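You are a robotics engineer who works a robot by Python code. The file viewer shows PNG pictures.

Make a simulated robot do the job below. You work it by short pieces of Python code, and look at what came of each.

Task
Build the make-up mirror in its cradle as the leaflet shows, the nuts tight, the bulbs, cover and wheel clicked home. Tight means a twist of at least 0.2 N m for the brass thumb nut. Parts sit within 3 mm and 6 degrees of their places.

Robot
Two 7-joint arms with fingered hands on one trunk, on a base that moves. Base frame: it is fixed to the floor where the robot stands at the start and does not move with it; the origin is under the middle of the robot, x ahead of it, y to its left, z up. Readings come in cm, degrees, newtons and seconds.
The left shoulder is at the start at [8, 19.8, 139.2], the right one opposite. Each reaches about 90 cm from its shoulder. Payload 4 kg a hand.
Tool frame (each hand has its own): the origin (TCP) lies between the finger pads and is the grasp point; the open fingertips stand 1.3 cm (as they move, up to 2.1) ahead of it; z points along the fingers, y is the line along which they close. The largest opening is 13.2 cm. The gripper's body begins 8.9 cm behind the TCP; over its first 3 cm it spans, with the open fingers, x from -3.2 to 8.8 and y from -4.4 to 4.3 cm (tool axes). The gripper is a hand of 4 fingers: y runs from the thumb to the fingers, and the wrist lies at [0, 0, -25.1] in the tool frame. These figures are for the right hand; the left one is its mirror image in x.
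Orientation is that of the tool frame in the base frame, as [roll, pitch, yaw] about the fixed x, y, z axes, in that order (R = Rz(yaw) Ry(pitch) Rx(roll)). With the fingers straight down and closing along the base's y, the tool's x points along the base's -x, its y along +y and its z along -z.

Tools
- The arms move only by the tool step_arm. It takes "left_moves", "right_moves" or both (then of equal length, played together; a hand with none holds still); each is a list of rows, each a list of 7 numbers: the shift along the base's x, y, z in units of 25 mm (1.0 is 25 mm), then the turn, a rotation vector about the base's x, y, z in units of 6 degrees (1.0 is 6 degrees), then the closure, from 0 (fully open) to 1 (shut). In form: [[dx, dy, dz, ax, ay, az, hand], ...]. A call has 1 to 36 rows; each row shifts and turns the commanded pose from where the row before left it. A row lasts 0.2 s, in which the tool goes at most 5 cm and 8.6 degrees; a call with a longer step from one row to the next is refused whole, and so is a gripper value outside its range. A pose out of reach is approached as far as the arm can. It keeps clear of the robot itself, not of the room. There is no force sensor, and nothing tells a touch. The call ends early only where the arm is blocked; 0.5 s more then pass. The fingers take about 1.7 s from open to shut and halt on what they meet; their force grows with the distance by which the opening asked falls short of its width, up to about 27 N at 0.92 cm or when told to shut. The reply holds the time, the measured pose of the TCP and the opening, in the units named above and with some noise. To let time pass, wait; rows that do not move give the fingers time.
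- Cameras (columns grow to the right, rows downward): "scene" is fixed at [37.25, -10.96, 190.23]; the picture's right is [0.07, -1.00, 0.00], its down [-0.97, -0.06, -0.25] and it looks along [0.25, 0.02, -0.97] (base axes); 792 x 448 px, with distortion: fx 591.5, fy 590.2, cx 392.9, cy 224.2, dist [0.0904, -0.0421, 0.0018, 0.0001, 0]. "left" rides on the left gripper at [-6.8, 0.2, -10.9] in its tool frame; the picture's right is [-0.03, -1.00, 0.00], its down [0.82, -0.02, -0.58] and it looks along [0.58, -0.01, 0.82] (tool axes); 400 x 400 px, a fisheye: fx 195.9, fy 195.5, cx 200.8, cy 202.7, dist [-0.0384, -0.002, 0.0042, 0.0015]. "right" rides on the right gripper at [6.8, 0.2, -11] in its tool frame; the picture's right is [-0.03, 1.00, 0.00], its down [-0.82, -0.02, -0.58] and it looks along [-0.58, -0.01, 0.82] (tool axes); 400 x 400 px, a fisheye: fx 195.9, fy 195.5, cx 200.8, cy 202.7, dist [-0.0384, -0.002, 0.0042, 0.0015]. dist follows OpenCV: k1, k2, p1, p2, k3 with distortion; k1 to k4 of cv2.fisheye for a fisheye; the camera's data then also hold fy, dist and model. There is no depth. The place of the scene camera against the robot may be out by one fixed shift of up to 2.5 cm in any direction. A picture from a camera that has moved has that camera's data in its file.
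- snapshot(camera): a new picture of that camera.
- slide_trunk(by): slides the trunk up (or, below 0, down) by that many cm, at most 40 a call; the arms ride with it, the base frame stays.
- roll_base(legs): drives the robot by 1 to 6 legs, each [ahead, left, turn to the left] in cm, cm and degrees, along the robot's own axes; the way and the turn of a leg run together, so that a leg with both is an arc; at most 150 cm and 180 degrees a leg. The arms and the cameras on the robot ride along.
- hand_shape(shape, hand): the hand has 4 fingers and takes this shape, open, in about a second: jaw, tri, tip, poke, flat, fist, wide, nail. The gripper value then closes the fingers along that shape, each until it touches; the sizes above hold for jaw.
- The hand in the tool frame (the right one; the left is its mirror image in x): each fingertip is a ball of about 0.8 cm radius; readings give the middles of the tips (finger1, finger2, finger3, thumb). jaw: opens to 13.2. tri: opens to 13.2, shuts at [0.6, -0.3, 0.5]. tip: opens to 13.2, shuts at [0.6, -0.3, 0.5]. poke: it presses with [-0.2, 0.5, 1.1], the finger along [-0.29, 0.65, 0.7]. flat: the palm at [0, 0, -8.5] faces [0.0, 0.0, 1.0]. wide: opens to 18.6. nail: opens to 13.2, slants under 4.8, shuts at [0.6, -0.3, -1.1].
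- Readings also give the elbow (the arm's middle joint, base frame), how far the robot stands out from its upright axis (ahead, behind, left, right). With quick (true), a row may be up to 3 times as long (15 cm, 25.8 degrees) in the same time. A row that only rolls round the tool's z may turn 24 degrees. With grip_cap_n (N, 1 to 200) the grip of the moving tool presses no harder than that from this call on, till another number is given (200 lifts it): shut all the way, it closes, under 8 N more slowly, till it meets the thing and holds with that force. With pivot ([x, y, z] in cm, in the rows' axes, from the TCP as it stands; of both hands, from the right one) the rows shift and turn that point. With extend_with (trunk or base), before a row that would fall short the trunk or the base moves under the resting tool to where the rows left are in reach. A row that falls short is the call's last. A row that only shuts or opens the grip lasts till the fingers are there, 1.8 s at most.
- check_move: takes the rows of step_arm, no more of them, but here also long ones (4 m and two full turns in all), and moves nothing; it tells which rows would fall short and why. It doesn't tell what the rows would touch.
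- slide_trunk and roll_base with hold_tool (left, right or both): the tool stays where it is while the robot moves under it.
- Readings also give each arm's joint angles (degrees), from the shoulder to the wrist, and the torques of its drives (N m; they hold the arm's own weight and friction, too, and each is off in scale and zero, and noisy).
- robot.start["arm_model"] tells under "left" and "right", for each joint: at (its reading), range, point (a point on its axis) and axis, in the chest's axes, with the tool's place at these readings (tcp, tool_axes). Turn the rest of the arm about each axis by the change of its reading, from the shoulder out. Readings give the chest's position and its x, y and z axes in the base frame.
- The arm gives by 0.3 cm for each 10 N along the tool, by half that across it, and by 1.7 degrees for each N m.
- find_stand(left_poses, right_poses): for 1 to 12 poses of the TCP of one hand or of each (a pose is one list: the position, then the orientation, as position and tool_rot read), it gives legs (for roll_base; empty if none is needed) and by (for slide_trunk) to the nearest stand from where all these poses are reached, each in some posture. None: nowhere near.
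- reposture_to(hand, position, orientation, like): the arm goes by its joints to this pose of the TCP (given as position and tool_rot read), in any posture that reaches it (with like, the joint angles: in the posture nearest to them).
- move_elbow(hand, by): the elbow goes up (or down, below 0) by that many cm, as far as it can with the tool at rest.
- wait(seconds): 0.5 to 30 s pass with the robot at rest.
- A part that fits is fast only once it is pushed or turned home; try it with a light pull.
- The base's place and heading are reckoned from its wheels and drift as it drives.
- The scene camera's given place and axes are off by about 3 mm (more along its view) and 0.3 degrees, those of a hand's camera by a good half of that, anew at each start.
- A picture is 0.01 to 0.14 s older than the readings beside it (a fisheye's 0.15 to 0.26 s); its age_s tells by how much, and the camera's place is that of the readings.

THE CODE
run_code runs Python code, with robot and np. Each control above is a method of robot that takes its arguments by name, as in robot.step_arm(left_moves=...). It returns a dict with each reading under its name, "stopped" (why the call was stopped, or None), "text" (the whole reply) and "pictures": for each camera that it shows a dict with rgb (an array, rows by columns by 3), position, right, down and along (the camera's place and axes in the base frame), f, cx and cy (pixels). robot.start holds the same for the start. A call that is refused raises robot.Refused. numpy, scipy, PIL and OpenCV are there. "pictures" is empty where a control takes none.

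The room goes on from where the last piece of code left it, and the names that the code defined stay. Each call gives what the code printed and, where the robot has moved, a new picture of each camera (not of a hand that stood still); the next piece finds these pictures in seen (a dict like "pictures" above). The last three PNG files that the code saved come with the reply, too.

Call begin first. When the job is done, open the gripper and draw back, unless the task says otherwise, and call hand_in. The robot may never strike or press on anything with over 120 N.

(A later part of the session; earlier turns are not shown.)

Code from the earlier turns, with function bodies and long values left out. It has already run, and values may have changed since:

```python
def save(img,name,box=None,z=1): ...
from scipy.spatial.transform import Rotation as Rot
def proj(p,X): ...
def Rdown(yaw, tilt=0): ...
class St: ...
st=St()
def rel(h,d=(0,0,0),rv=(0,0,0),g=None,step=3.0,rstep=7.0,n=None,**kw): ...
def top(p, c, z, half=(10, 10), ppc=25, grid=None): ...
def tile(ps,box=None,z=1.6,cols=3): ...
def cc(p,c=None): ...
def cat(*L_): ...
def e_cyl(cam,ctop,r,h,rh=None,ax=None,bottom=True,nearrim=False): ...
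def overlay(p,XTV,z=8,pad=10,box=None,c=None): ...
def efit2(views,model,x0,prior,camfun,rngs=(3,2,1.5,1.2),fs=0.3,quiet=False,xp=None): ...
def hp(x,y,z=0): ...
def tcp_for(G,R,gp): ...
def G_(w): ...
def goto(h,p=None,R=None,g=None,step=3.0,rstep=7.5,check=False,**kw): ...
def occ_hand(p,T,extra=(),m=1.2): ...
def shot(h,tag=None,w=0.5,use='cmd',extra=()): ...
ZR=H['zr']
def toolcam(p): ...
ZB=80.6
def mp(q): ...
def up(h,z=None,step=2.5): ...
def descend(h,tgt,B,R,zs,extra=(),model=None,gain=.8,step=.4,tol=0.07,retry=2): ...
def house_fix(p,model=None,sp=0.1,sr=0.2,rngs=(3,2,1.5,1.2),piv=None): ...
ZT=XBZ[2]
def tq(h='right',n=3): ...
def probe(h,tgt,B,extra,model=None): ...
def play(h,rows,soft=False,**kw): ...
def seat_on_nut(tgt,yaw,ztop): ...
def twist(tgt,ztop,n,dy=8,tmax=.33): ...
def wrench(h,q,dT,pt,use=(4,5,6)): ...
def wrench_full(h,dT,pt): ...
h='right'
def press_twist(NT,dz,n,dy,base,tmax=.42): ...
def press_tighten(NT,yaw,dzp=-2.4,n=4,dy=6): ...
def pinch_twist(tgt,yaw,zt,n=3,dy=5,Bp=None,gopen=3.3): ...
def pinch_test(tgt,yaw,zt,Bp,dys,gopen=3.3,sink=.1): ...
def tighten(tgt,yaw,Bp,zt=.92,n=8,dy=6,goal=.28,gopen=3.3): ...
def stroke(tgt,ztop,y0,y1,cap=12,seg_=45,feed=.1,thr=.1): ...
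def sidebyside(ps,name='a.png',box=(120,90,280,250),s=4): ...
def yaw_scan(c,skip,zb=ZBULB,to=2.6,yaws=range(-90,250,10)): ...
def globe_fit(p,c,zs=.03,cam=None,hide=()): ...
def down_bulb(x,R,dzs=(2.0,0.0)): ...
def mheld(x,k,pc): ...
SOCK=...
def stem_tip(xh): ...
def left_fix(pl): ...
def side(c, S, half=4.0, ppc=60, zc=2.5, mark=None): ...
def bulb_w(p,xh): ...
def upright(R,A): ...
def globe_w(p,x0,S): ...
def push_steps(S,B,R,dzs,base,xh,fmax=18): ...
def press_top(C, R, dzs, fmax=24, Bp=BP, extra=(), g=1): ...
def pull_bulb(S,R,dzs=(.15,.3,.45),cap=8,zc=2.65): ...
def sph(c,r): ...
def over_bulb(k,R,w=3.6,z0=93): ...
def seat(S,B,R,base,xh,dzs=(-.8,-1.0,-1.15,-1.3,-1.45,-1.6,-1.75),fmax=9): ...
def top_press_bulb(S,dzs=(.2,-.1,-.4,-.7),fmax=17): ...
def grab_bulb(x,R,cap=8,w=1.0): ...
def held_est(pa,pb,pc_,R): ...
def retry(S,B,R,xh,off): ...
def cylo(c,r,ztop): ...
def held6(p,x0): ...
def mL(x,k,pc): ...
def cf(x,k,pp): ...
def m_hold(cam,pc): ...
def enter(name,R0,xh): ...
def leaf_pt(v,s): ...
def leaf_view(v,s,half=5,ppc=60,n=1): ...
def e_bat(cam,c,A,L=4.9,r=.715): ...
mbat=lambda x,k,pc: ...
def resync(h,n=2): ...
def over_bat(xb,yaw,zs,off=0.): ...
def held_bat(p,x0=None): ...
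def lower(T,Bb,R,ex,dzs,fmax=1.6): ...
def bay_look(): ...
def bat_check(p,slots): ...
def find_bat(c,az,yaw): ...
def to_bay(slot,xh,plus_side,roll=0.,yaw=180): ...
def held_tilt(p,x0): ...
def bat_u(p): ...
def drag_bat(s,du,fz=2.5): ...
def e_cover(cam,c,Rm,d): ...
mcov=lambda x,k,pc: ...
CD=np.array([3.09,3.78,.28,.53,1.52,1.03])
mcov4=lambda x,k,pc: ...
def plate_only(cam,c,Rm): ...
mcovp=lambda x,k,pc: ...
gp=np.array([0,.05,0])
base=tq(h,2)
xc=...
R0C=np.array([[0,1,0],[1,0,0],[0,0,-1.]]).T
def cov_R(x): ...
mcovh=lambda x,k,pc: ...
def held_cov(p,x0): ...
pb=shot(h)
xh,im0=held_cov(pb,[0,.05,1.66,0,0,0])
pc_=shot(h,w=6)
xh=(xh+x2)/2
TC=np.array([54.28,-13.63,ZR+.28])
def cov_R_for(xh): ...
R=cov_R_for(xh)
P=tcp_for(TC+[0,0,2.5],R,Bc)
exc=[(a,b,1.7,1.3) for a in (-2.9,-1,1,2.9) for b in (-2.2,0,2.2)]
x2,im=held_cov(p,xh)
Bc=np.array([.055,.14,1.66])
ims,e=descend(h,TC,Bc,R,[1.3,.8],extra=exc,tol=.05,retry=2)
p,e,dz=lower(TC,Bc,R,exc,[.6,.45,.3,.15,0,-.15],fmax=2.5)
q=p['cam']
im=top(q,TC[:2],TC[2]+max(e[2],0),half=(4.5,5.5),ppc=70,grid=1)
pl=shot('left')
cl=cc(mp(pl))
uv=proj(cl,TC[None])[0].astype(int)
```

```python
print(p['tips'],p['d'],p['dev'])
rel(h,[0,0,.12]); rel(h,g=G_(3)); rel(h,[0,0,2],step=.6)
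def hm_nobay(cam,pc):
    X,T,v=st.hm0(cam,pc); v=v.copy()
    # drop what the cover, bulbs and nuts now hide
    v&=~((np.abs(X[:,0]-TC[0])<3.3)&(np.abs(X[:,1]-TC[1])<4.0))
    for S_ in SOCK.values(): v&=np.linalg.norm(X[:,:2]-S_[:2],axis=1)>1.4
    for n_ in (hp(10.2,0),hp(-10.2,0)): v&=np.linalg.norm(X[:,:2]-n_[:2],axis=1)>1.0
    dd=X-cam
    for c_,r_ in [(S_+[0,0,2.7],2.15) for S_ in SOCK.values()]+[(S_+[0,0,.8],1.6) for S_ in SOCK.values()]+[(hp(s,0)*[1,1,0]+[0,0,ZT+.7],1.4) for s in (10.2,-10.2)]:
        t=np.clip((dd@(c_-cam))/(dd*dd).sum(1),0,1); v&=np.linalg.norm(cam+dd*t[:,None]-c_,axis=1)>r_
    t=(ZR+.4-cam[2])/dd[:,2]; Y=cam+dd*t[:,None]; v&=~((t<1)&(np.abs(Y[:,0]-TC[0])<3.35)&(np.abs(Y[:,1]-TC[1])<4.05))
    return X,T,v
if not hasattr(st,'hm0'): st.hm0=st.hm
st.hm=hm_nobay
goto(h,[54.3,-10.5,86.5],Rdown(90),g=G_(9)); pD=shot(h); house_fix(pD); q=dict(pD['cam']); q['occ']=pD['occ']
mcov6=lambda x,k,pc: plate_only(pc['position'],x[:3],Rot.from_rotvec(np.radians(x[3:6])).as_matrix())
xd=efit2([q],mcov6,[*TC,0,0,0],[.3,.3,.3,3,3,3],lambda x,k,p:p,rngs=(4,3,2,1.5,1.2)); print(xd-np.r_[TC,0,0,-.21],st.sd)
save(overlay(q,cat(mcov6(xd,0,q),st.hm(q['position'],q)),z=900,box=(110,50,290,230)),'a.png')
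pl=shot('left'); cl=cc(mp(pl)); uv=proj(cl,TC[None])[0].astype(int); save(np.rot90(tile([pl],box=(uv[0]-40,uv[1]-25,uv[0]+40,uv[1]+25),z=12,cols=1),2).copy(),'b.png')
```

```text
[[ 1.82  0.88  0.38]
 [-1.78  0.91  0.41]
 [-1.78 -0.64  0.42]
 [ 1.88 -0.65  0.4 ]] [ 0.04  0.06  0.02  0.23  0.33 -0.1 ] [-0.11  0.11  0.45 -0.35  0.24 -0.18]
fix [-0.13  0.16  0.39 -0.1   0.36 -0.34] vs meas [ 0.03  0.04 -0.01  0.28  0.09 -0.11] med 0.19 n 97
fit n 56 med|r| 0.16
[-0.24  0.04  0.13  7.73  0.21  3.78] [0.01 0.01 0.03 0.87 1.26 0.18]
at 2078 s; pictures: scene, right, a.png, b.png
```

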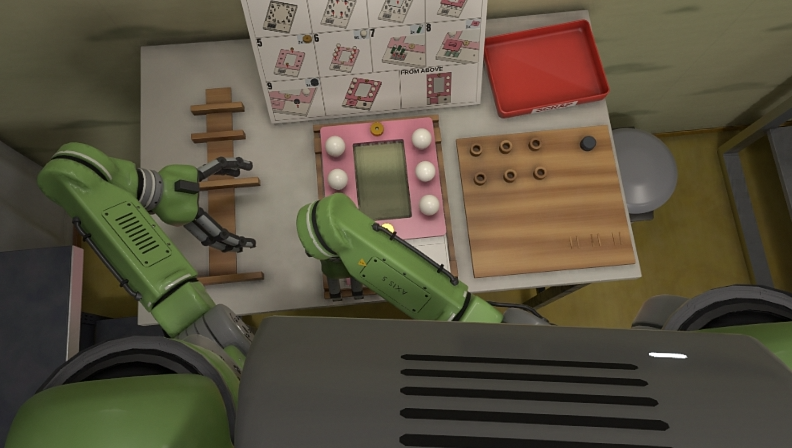

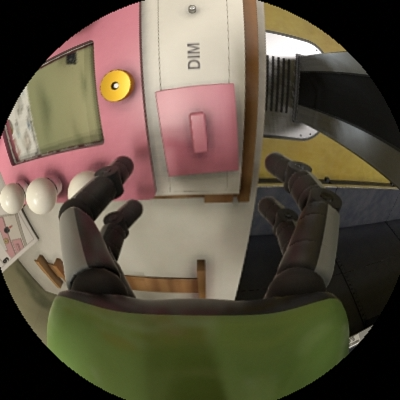

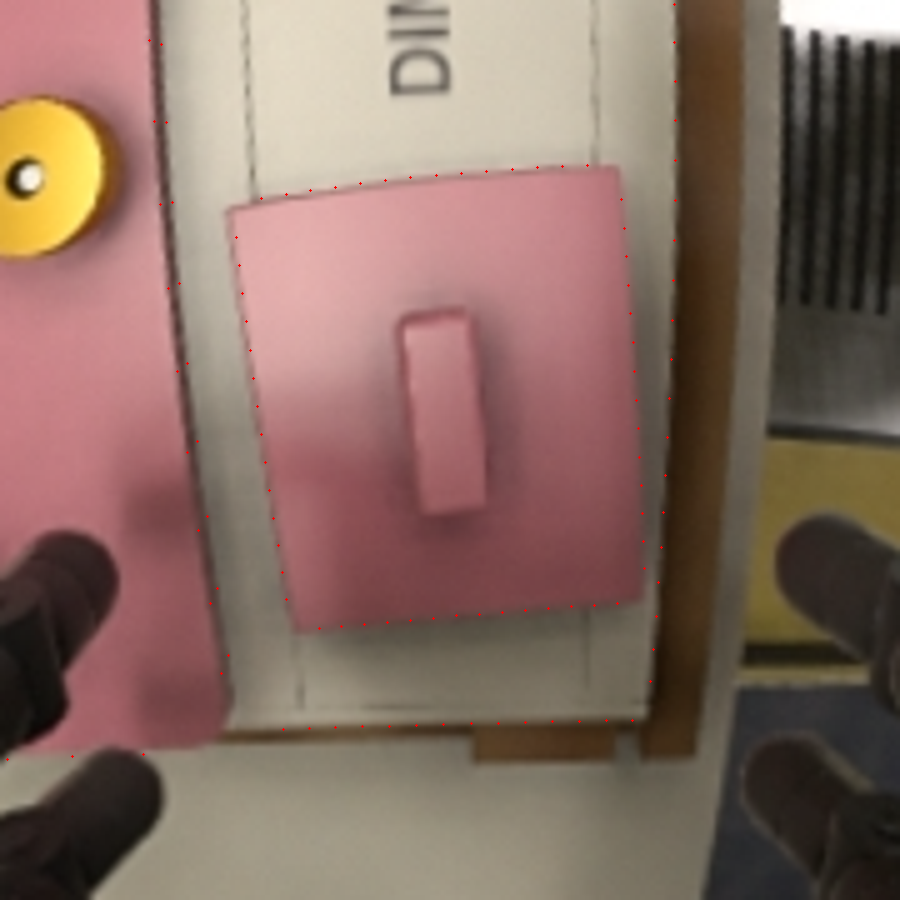

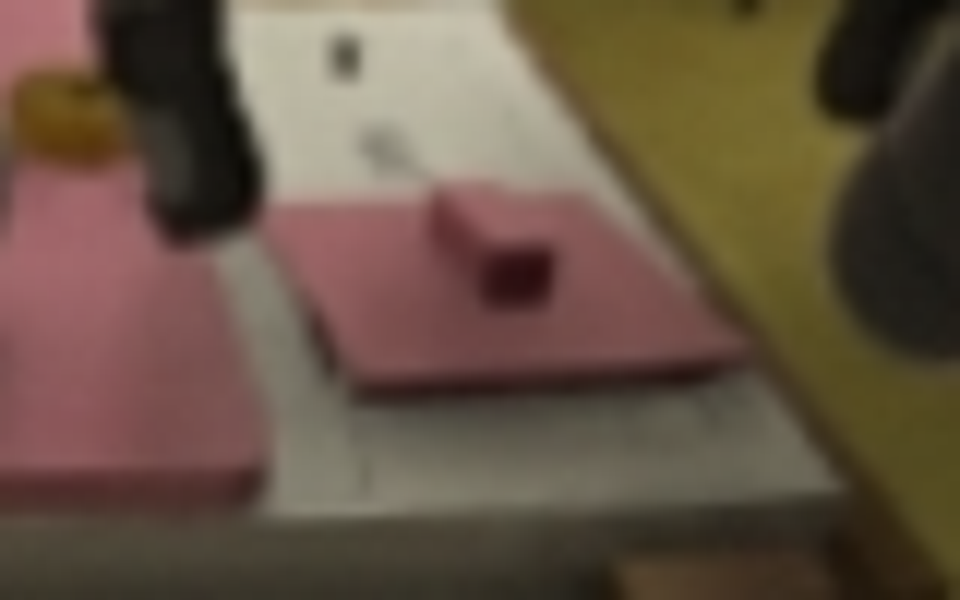

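```python
st.cmd[h]=(pD['true'][0],st.cmd[h][1]); R=Rdown(90-.21+.3); rel(h,g=G_(2.8))
BF=np.array([-1.8,.08,1.58]); C=TC+[0,1.0,0]
def settle(C,R,Bp,extra=(),n=2,step=.6):
    for k in range(n):
        goto(h,tcp_for(C,R,Bp),R,step=step); p,e,c=probe(h,C,Bp,extra); P_,R_=st.cmd[h]; st.cmd[h]=(P_+e*.85,R_); print(' settle',e,'med %.2f n %d'%(st.med,st.n))
    goto(h,tcp_for(C,R,Bp),R,step=step); return p
settle(C+[0,0,1.6],R,BF,n=1,step=1); settle(C+[0,0,.8],R,BF)
p,e,dz=lower(C,BF,R,(),[.6,.48,.36,.24,.12],fmax=1.2)
def cov_fit(p,x0):
    q=dict(p['cam']); q['occ']=p['occ']; x=efit2([q],mcov6,x0,[.3,.3,.1,2,1,3],lambda x,k,p:p,rngs=(3,2,1.5,1.2),quiet=True); print('cover',x-np.r_[TC,0,0,-.21],'med %.2f n %d'%(st.med,st.n))
    return x,overlay(q,mcov6(x,0,q),z=600,box=(135,110,265,240))
xd2,im0=cov_fit(p,xd); save(im0,'a.png')
```

```text
settle [-0.03  0.07 -0.05] med 0.22 n 93
 settle [ 0.06 -0.07 -0.06] med 0.18 n 90
 settle [ 0.02  0.06 -0.09] med 0.18 n 87
0.6 at [-0.02  0.05  0.62] F [-0.13 -0.15  0.4 ] med 0.16
0.48 at [-0.02  0.05  0.63] F [-0.11 -0.24  0.68] med 0.15
0.36 at [-0.03  0.15  0.48] F [-0.14 -0.08  0.09] med 0.17
0.24 at [-0.06  0.1   0.32] F [-0.08 -0.1  -0.03] med 0.17
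0.12 at [0.02 0.12 0.28] F [-0.09  0.14 -2.36] med 0.18
cover [-0.22  0.25  0.11  3.9  -0.37  4.16] med 0.16 n 30
at 2094 s; pictures: scene, right, a.png
```

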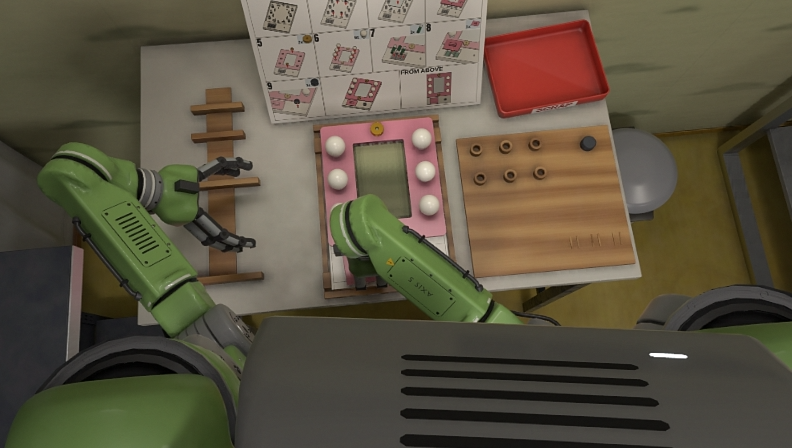

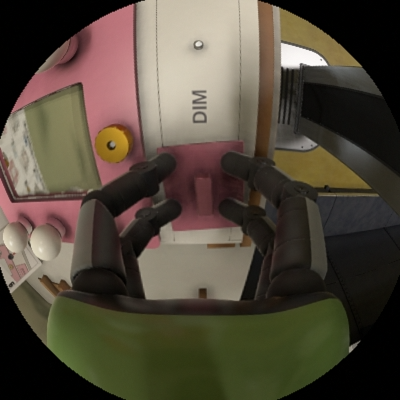

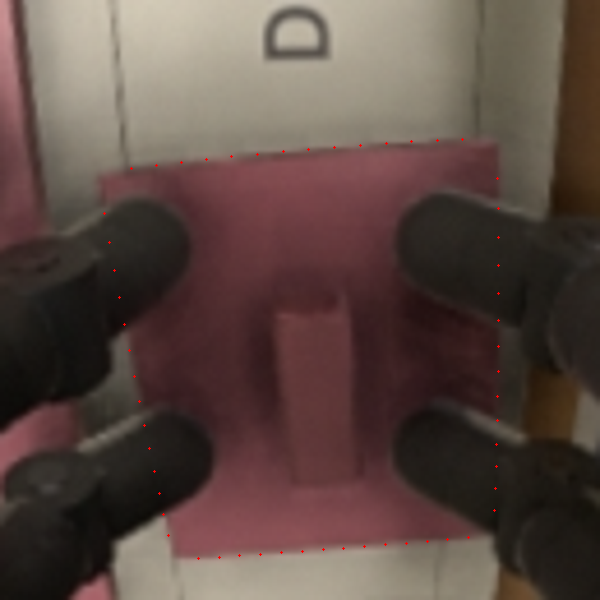

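```python
goto(h,tcp_for(C+[0,0,.24],R,BF),R,step=.2); rel(h,g=1,grip_cap_n=6); p,e,c=probe(h,C,BF,()); print(e,p['tips'][:,1])
xd2,im0=cov_fit(p,np.r_[TC+[-.05,.2,.15],3,0,1]); save(im0,'a.png')
pl=shot('left'); cl=cc(mp(pl)); uv=proj(cl,TC[None])[0].astype(int); save(np.rot90(tile([pl],box=(uv[0]-40,uv[1]-25,uv[0]+40,uv[1]+25),z=12,cols=1),2).copy(),'b.png')
```

```text
[-0.02  0.11  0.29] [ 0.74  1.49 -0.94 -0.4 ]
cover [-0.19  0.23  0.19  3.49 -0.42  2.91] med 0.19 n 29
at 2096 s; pictures: scene, right, a.png, b.png
```

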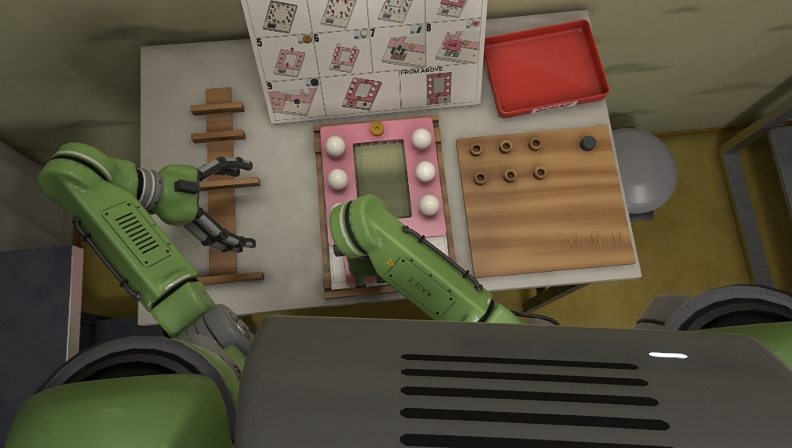

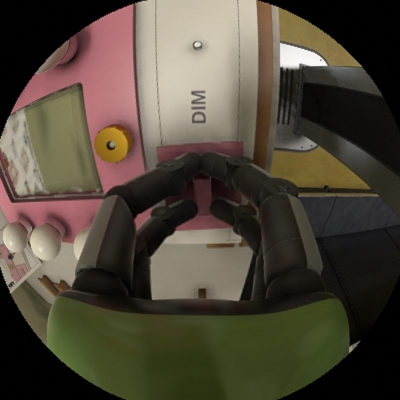

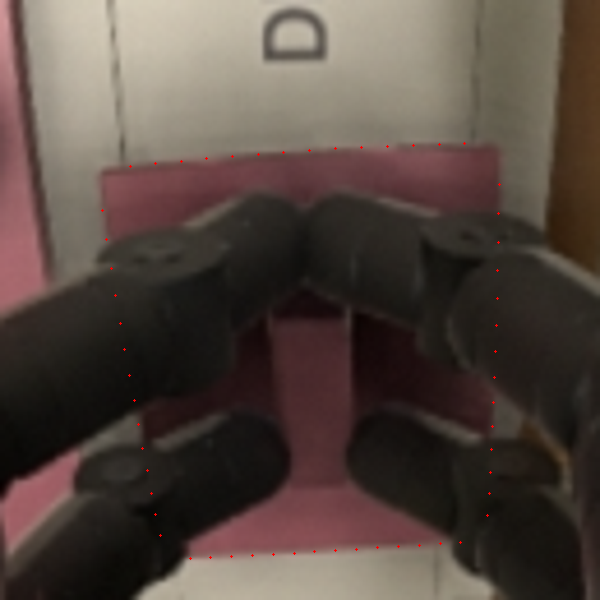

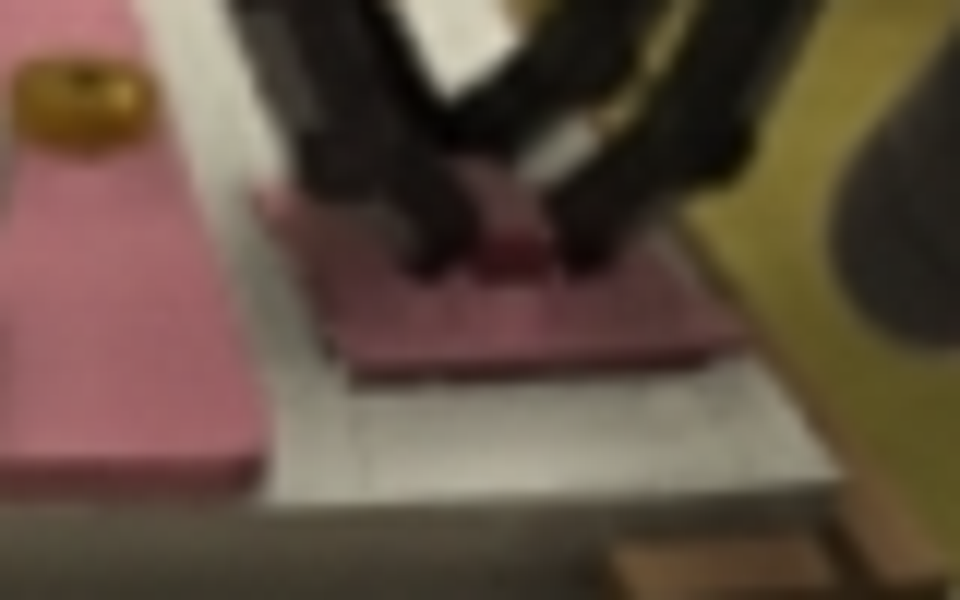

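```python
def move_cover(xd,dz=0.,level=0.,gain=1.):
    P_,R_=st.cmd[h]; c=xd[:3]; Rd=Rot.from_rotvec(np.radians([-xd[3]*level,0,-(xd[5]+.21)*gain])); d=np.r_[(TC-c)[:2]*gain,dz]
    goto(h,c+Rd.apply(P_-c)+d,Rd*R_,step=.15,rstep=1.5)
    p,e,c=probe(h,C,BF,()); F=wrench_full(h,tq(h,1)-base,TC); print('F',F[:3],p['tips'][:,1])
    x0=xd.copy(); x0[:3]+=d; x0[5]-=(xd[5]+.21)*gain; x0[3]*=1-level
    return cov_fit(p,x0)
base=tq(h,2)
xd3,im1=move_cover(xd2,dz=.06); xd4,im2=move_cover(xd3,gain=.8); save(np.hstack([im1,im2]),'a.png')
pl=shot('left'); cl=cc(mp(pl)); uv=proj(cl,TC[None])[0].astype(int); save(np.rot90(tile([pl],box=(uv[0]-40,uv[1]-25,uv[0]+40,uv[1]+25),z=12,cols=1),2).copy(),'b.png')
```

```text
F [ 1.14 -2.67 -0.89] [ 0.74  1.49 -0.94 -0.4 ]
cover [ 0.09  0.01  0.24  5.13 -0.07 -0.07] med 0.22 n 29
F [-0.65 -1.25 -0.14] [ 0.74  1.55 -0.94 -0.4 ]
cover [ 0.01 -0.02  0.26  4.41  0.27  0.48] med 0.23 n 30
at 2101 s; pictures: scene, right, a.png, b.png
```

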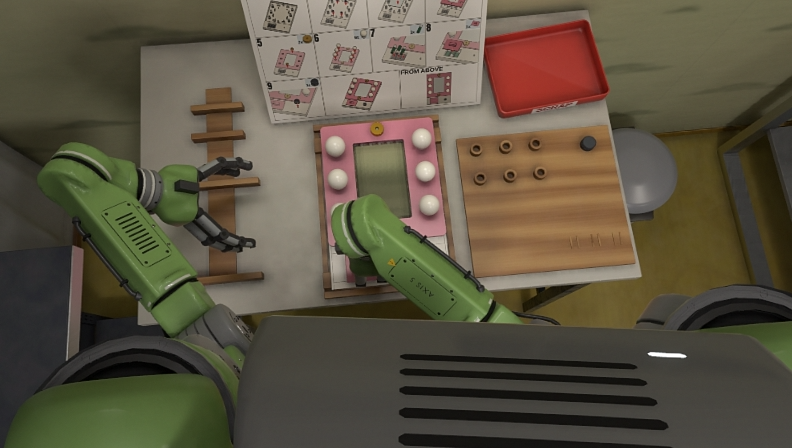

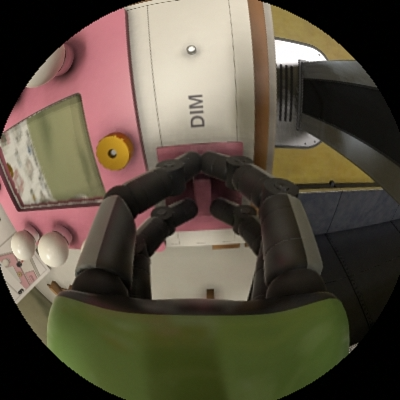

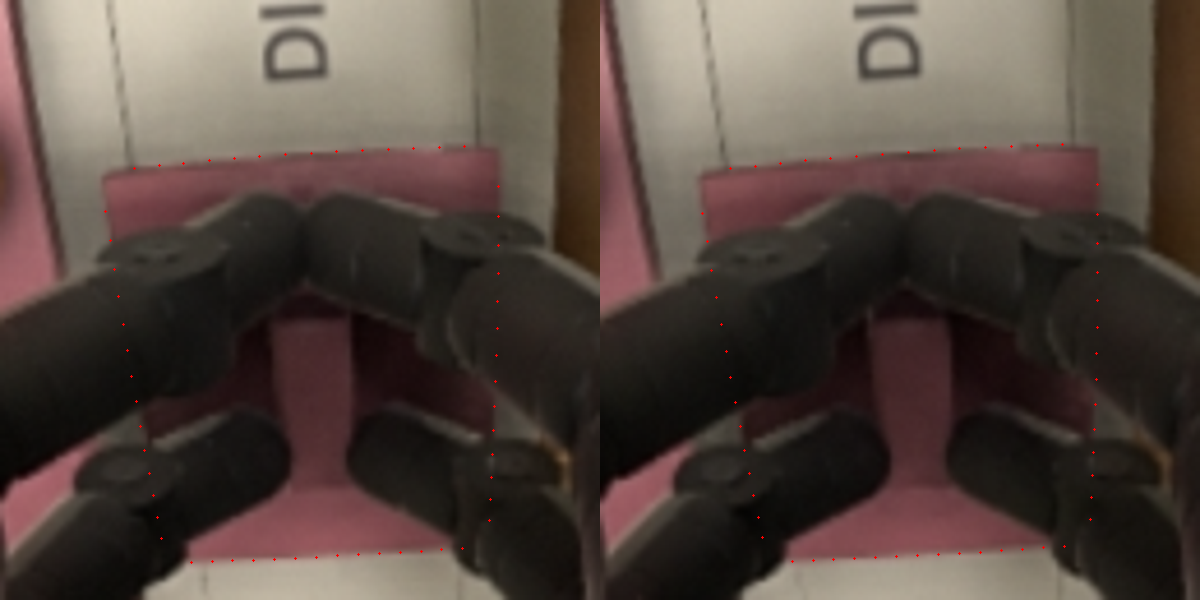

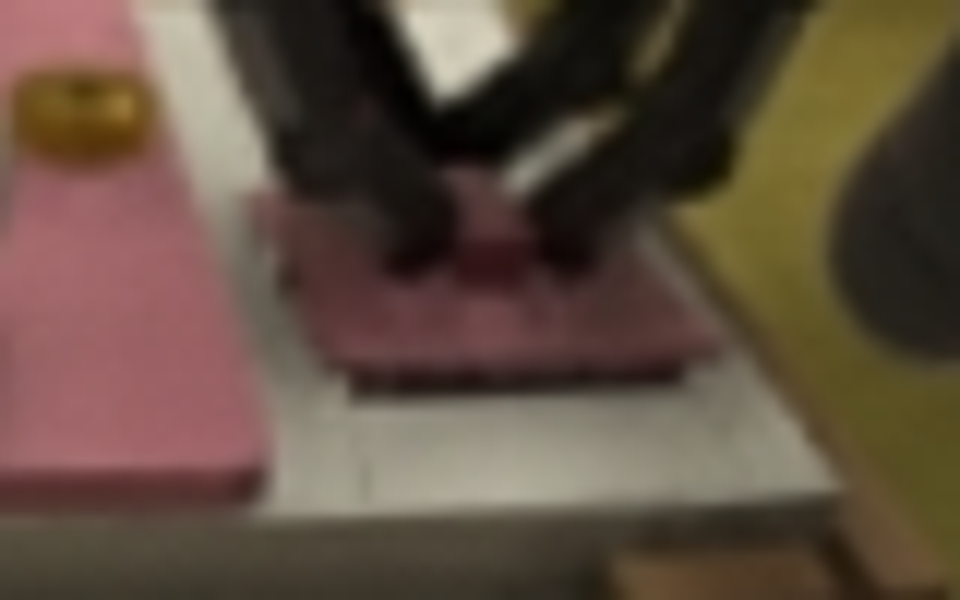

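```python
x_=xd4.copy(); ims=[]
for k in range(5):
    rel(h,[0,0,-.12]); p,e,c=probe(h,C,BF,()); F=wrench_full(h,tq(h,1)-base,TC); print(k,e,'F',F[:3],p['tips'][:,1])
    x_[2]=max(TC[2],x_[2]-.07); x_[3]=max(0,x_[3]-1.2); x_,im=cov_fit(p,x_)
    if F[2]<-4: break
pl=shot('left'); cl=cc(mp(pl)); uv=proj(cl,TC[None])[0].astype(int); save(np.rot90(tile([pl],box=(uv[0]-40,uv[1]-25,uv[0]+40,uv[1]+25),z=12,cols=1),2).copy(),'b.png'); save(im,'a.png')
```

```text
0 [ 0.23 -0.14  0.23] F [-0.15 -1.32 -0.02] [ 0.74  1.55 -0.94 -0.4 ]
cover [0.01 0.01 0.17 3.12 0.13 0.31] med 0.20 n 30
1 [ 0.28 -0.15  0.21] F [ 1.01 -2.86 -1.16] [ 0.74  1.55 -0.94 -0.4 ]
cover [ 0.03  0.03  0.13  3.33  0.01 -0.09] med 0.24 n 28
2 [ 0.25 -0.15  0.11] F [ 0.03 -2.46 -0.88] [ 0.74  1.55 -0.94 -0.4 ]
cover [ 0.02 -0.01  0.07  1.88 -0.34  0.01] med 0.20 n 28
3 [ 0.26 -0.11 -0.06] F [-0.1  -3.95 -1.34] [ 0.74  1.55 -0.94 -0.4 ]
cover [ 0.05  0.01 -0.   -0.32 -0.87  0.13] med 0.15 n 26
4 [ 0.26 -0.06 -0.1 ] F [ 0.22 -2.7  -4.33] [ 0.74  1.47 -0.94 -0.4 ]
cover [ 0.07  0.04 -0.   -0.64 -0.55 -0.11] med 0.18 n 27
at 2109 s; pictures: scene, right, b.png, a.png
```

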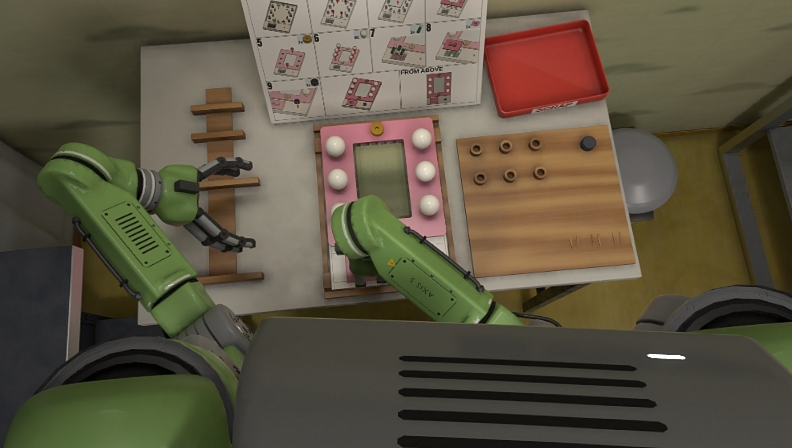

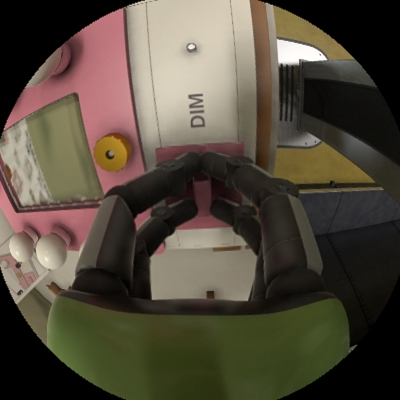

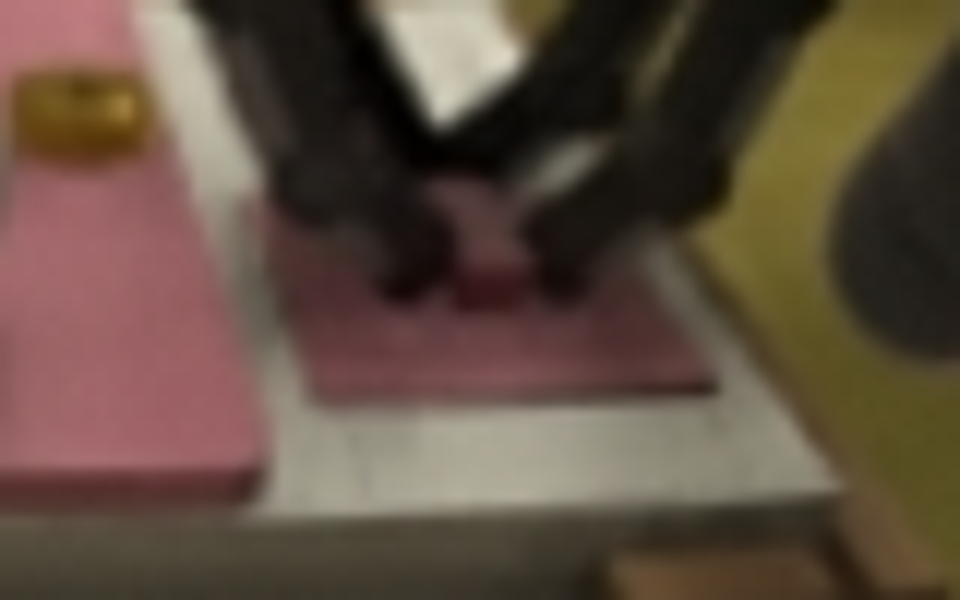

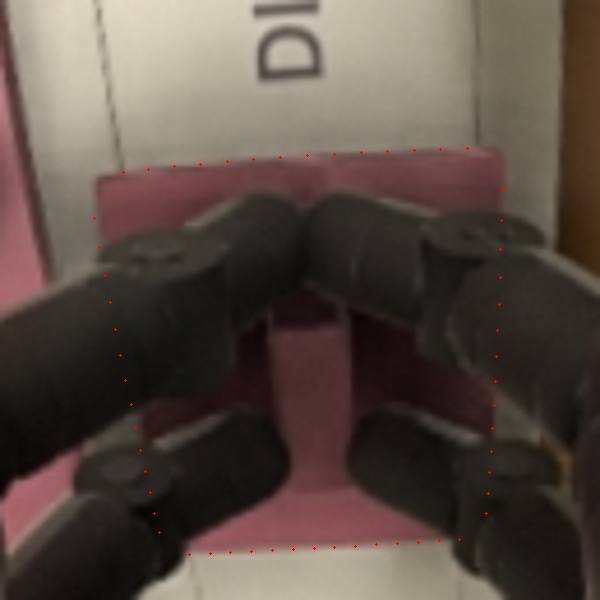

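```python
rel(h,[0,.1,.17]); rel(h,g=G_(2.6)); rel(h,[0,0,.8],step=.5)
R=Rdown(90); B4=np.array([0,.05,1.58])
settle(TC+[0,0,.6],R,B4); base=tq(h,2)
for dz in (.2,0,-.2,-.4,-.6,-.8,-1.0):
    goto(h,tcp_for(TC+[0,0,dz],R,B4),R,step=.2); p,e,c=probe(h,TC,B4,()); F=wrench_full(h,tq(h,1)-base,TC); print(dz,e,'F',F[:3])
    if F[2]<-19: break
x_,im=cov_fit(p,np.r_[TC,0,0,0])
goto(h,tcp_for(TC+[0,0,.6],R,B4),R,step=.4)
BNp=np.array([1.8,.08,1.58]); settle(TC+[0,0,.6],R,BNp); settle(TC+[0,0,.07],R,BNp,n=1,step=.3)
rel(h,g=1,grip_cap_n=14); base=tq(h,2)
for k in range(4):
    rel(h,[0,0,.13]); p,e,c=probe(h,TC,BNp,()); F=wrench_full(h,tq(h,1)-base,TC); print('pull',k,e,'F',F[:3],p['tips'][:,1]); x_,im2=cov_fit(p,np.r_[TC,0,0,0])
    if F[2]>4: break
goto(h,tcp_for(TC+[0,0,.1],R,BNp),R,step=.3); rel(h,g=G_(2.8)); rel(h,[0,0,2],step=.7); save(np.hstack([im,im2]),'a.png')
```

```text
settle [ 0.03 -0.05  0.1 ] med 0.17 n 89
 settle [ 0.02 -0.06  0.11] med 0.18 n 90
0.2 [0.02 0.12 0.21] F [-0.15 -0.33  0.27]
0 [ 0.03 -0.04  0.04] F [-0.8  -0.38 -1.38]
-0.2 [ 0.02 -0.02  0.02] F [ 0.33  1.45 -8.02]
-0.4 [ 0.02  0.04 -0.  ] F [  0.24   1.49 -10.45]
-0.6 [0.12 0.1  0.03] F [  1.62   4.8  -17.55]
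-0.8 [ 0.1   0.12 -0.01] F [  2.06   5.96 -22.57]
cover [ 0.02  0.02 -0.03  0.32 -0.45 -0.26] med 0.18 n 29
 settle [-0.04  0.07 -0.09] med 0.14 n 79
 settle [ 0.04  0.06 -0.03] med 0.17 n 75
 settle [-0.03 -0.01 -0.05] med 0.17 n 79
pull 0 [-0.01 -0.34  0.  ] F [-0.68 -0.52  4.69] [ 1.04  0.41 -0.66 -1.07]
cover [ 0.03 -0.31  0.   -1.89 -0.28 -0.03] med 0.13 n 30
at 2139 s; pictures: scene, right, a.png
```

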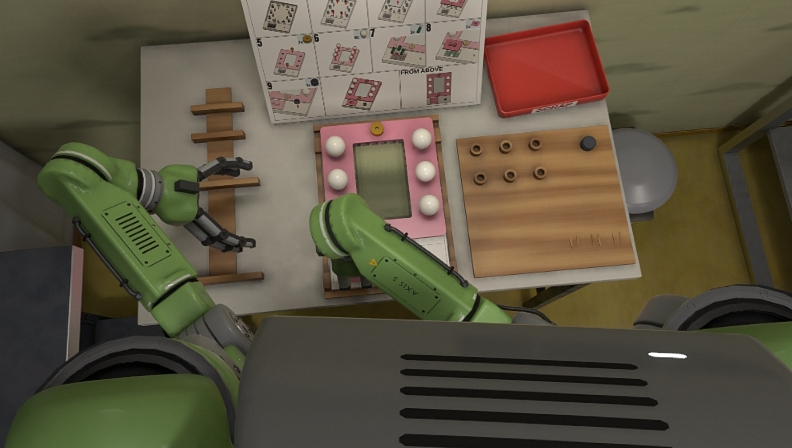

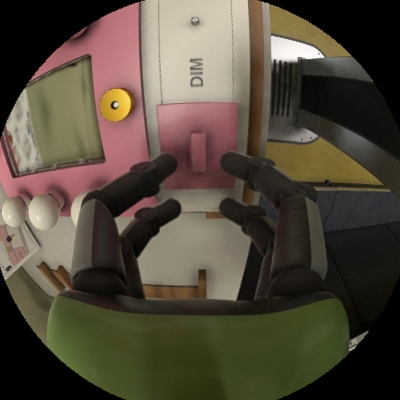

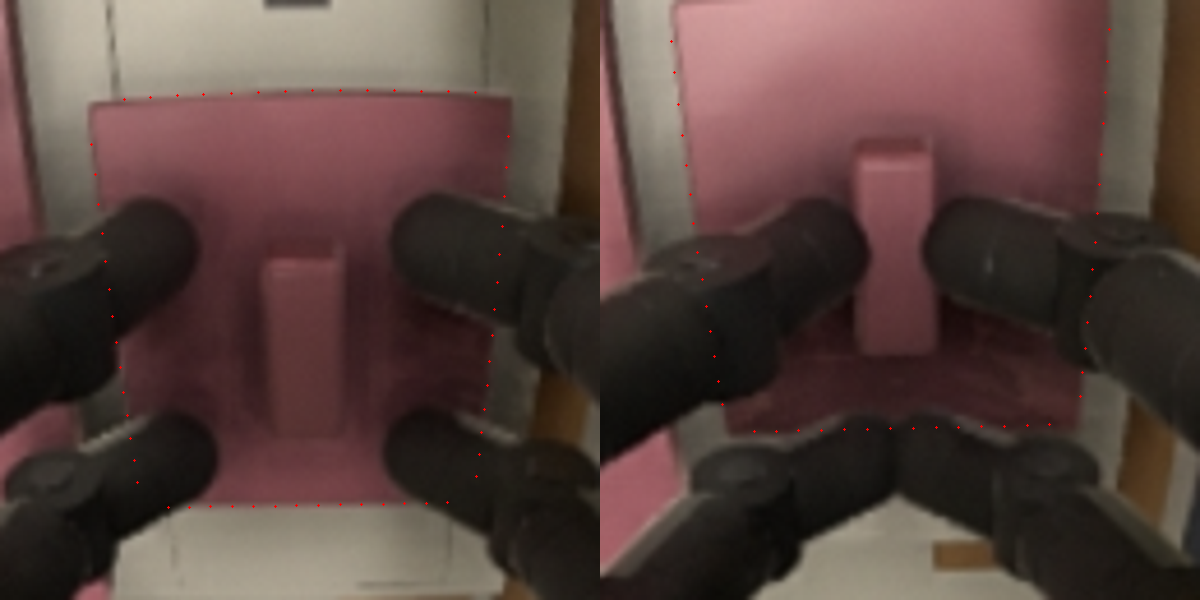

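```python
settle(TC+[0,0,.6],R,BNp); base=tq(h,3); goto(h,tcp_for(TC+[0,0,.08],R,BNp),R,step=.3)
rel(h,g=1,grip_cap_n=14); print('grip',wrench_full(h,tq(h,2)-base,TC)[:3]); ims=[]
for k in range(5):
    rel(h,[0,0,.13]); p,e,c=probe(h,TC,BNp,()); F=wrench_full(h,tq(h,2)-base,TC); print('pull',k,e,'F',F[:3],p['tips'][:,1]); x_,im2=cov_fit(p,np.r_[TC,0,0,0])
    if F[2]>4 or x_[2]-TC[2]>.2: break
pl=shot('left'); cl=cc(mp(pl)); uv=proj(cl,TC[None])[0].astype(int); save(np.rot90(tile([pl],box=(uv[0]-40,uv[1]-25,uv[0]+40,uv[1]+25),z=12,cols=1),2).copy(),'b.png')
goto(h,tcp_for(TC+[0,0,.1],R,BNp),R,step=.3); rel(h,g=G_(2.8)); rel(h,[0,0,2],step=.7)
```

```text
settle [-0.11  0.11  0.15] med 0.19 n 79
 settle [-0.04 -0.06  0.02] med 0.14 n 80
grip [-0.48 -0.15  1.7 ]
pull 0 [ 0.12 -0.08  0.1 ] F [-0.54 -0.42  3.82] [ 1.3   0.5  -0.5  -1.06]
cover [ 0.02  0.03  0.04 -0.3  -0.23  0.05] med 0.13 n 29
pull 1 [ 0.18 -0.35  0.45] F [ 0.14 -0.14  0.41] [ 1.3   0.5  -0.5  -0.88]
cover [ 0.03 -0.23  0.2  -0.27  0.02 -0.35] med 0.18 n 30
at 2154 s; pictures: scene, b.png
```

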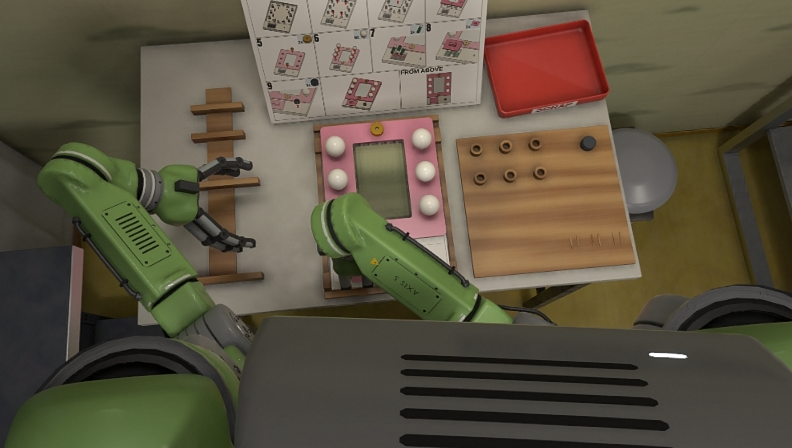

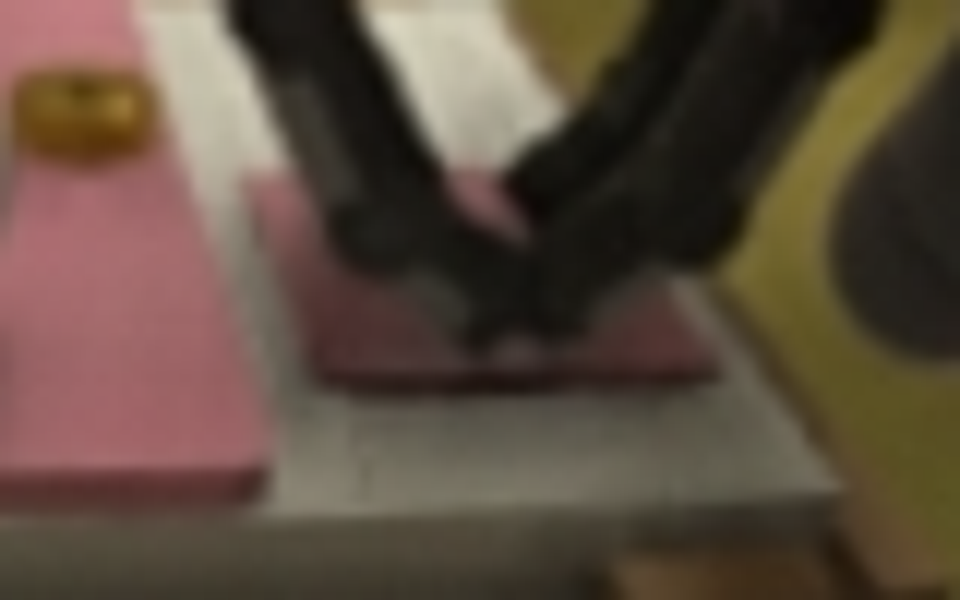

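```python
def press_cover(fmax=19):
    p=settle(TC+[0,0,.6],R,B4); x_,im=cov_fit(p,np.r_[TC,0,0,0]); base=tq(h,2)
    assert np.abs(x_[:2]-TC[:2]).max()<.2 and abs(x_[5])<1.5
    for dz in (.25,.1,0,-.1,-.2,-.4,-.6,-.8,-1.0):
        goto(h,tcp_for(TC+[0,0,dz],R,B4),R,step=.2); p,e,c=probe(h,TC,B4,()); F=wrench_full(h,tq(h,1)-base,TC); print(dz,e,'F',F[:3])
        if F[2]<-fmax: break
    x_,im=cov_fit(p,np.r_[TC,0,0,0]); goto(h,tcp_for(TC+[0,0,.6],R,B4),R,step=.4); return im
im=press_cover()
settle(TC+[0,0,.6],R,BNp); base=tq(h,3); goto(h,tcp_for(TC+[0,0,.04],R,BNp),R,step=.3)
rel(h,g=1,grip_cap_n=10); F=wrench_full(h,tq(h,2)-base,TC); print('grip',F[:3])
for k in range(6):
    if F[2]>1.6: break
    rel(h,[0,0,.05]); F=wrench_full(h,tq(h,3)-base,TC); print('pull',k,'F',F[:3])
F=wrench_full(h,tq(h,4)-base,TC); print('held',F[:3])
rel(h,[0,0,-.08]); rel(h,g=G_(2.8)); rel(h,[0,0,1],step=.5)
pl=shot('left'); cl=cc(mp(pl)); uv=proj(cl,TC[None])[0].astype(int); save(np.rot90(tile([pl],box=(uv[0]-40,uv[1]-25,uv[0]+40,uv[1]+25),z=12,cols=1),2).copy(),'b.png')
```

```text
settle [ 0.11 -0.06 -0.03] med 0.18 n 85
 settle [-0.01 -0.06  0.02] med 0.17 n 86
cover [ 0.03 -0.01  0.02  0.19 -0.44 -0.23] med 0.21 n 31
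0.25 [ 0.03 -0.1   0.26] F [ 0.39  0.32 -0.05]
0.1 [ 0.02 -0.09  0.11] F [ 0.21 -0.13  0.09]
0 [ 0.08 -0.02 -0.03] F [ 1.19  0.4  -4.09]
-0.1 [ 0.04 -0.04  0.03] F [ 0.23  0.24 -3.17]
-0.2 [ 0.08 -0.07  0.02] F [ 0.37  0.84 -5.77]
-0.4 [ 0.09 -0.05  0.01] F [  2.55   2.74 -12.65]
-0.6 [ 0.08  0.02 -0.06] F [  2.14   3.86 -15.41]
-0.8 [ 0.02 -0.05  0.01] F [  2.36   6.63 -23.95]
cover [ 0.03  0.01 -0.    0.24  0.92  0.25] med 0.10 n 31
 settle [ 0.08  0.04 -0.15] med 0.16 n 78
 settle [ 0.04  0.03 -0.04] med 0.15 n 79
grip [-1.12  0.38 -1.33]
pull 0 F [-1.51  0.07 -0.6 ]
pull 1 F [-1.12  2.24  0.11]
pull 2 F [-2.49  1.02  3.22]
held [-2.26  1.04  3.  ]
at 2192 s; pictures: scene, right, b.png
```

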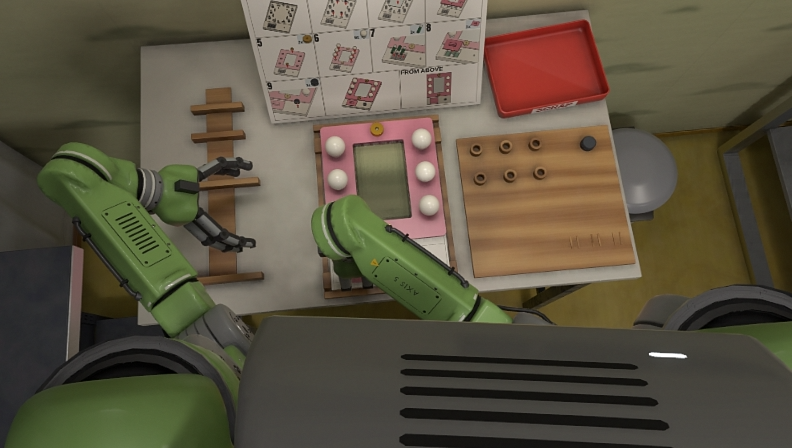

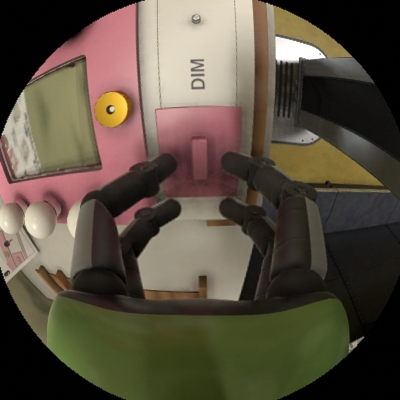

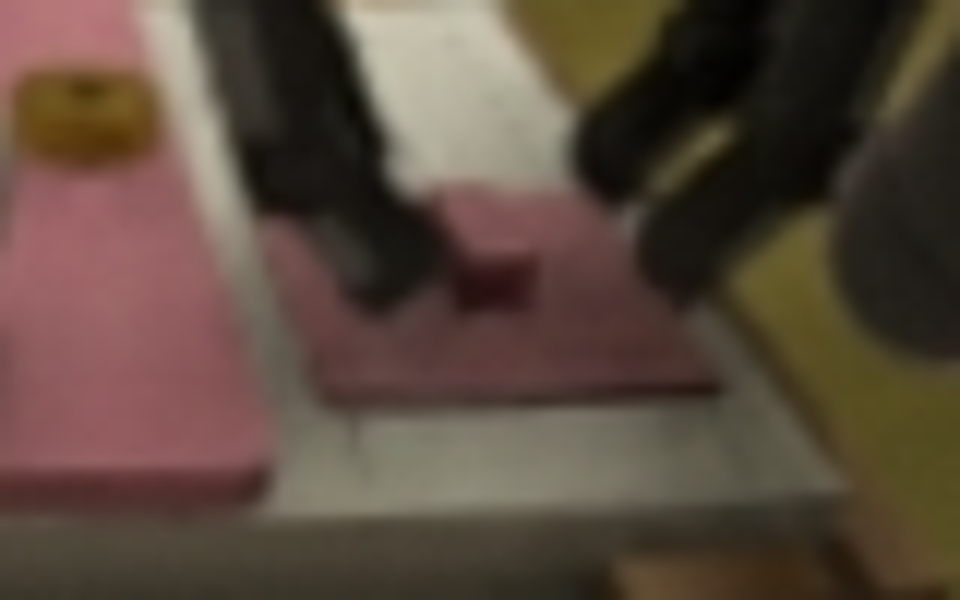

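```python
im=press_cover(fmax=14); rel(h,[0,0,2],step=1)
SH=hp(-15.98,-6.19); SH[2]=83.0
goto(h,[SH[0],SH[1]+1.8,85.6],R,g=G_(6)); ps1=shot(h); house_fix(ps1)
goto(h,[SH[0],SH[1]+5.5,85.6],R); ps2=shot(h); house_fix(ps2)
ims=[]
for p_ in (ps1,ps2):
    uv=proj(p_['cam'],SH[None])[0].round().astype(int); ims.append(tile([p_],box=(uv[0]-16,uv[1]-18,uv[0]+16,uv[1]+14),z=18,cols=1))
msh=lambda x,k,pc: e_cyl(pc['position'],x[:3],x[3],x[2]-ZR)
vs=[]
for p_ in (ps1,ps2): q=dict(p_['cam']); q['occ']=None; vs.append(q)
xs=efit2(vs,msh,[*SH,.28],[.2,.2,.2,.05],lambda x,k,p:p,rngs=(2,1.5,1.2)); print(xs,SH)
save(np.hstack(ims+[overlay(vs[0],msh(xs,0,vs[0]),z=576,pad=8)]),'a.png')
up(h,90,step=2); goto(h,[58,-36,90]); goto(h,[74.4,-56.8,88]); goto(h,[74.4,-56.8,85],step=1.5); pw=resync(h)
mwh=lambda x,k,pc: e_cyl(pc['position'],x[:3],x[3],x[2]-ZB)
xw=efit2([pw],mwh,[74.4,-58.63,ZB+1.45,1.34],[.5,.5,.05,.1],lambda x,k,p:cc(p),rngs=(5,3,2,1.5,1.2)); print(xw)
im=overlay(pw,mwh(xw,0,cc(pw)),z=600,pad=8); save(np.clip((im/255.)**.55*255,0,255).astype(np.uint8),'b.png')
```

```text
settle [0.06 0.03 0.05] med 0.21 n 87
 settle [ 0.01 -0.04  0.04] med 0.18 n 86
cover [ 0.01 -0.01  0.08 -0.07 -0.39 -0.18] med 0.16 n 32
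0.25 [-0.05 -0.02  0.24] F [-0.09  0.1   0.24]
0.1 [-0.07 -0.04  0.1 ] F [0.13 0.14 0.36]
0 [ 0.01 -0.05  0.03] F [ 0.44  1.06 -2.8 ]
-0.1 [ 0.01 -0.03  0.03] F [-0.42  1.38 -4.63]
-0.2 [ 0.   -0.03 -0.01] F [-0.03  1.45 -6.84]
-0.4 [-0.01 -0.03  0.01] F [-0.58  1.55 -8.79]
-0.6 [ 0.    0.01 -0.02] F [  1.51   4.04 -16.26]
cover [ 0.03  0.06  0.01 -0.42  0.71  0.  ] med 0.08 n 31
fix [-0.12 -0.06 -0.1  -0.24  0.22  0.02] vs meas [-0.03  0.17  0.05 -0.04  0.02  0.14] med 0.12 n 105
fix [-0.14 -0.08 -0.15 -0.23  0.17 -0.03] vs meas [-0.07  0.13 -0.06  0.17 -0.06  0.08] med 0.17 n 121
fit n 64 med|r| 0.25
[ 54.31 -24.29  83.17   0.21] [ 54.27 -24.21  83.  ]
fit n 32 med|r| 0.11
[ 74.36 -58.97  82.03   1.33]
at 2219 s; pictures: scene, right, a.png, b.png
```

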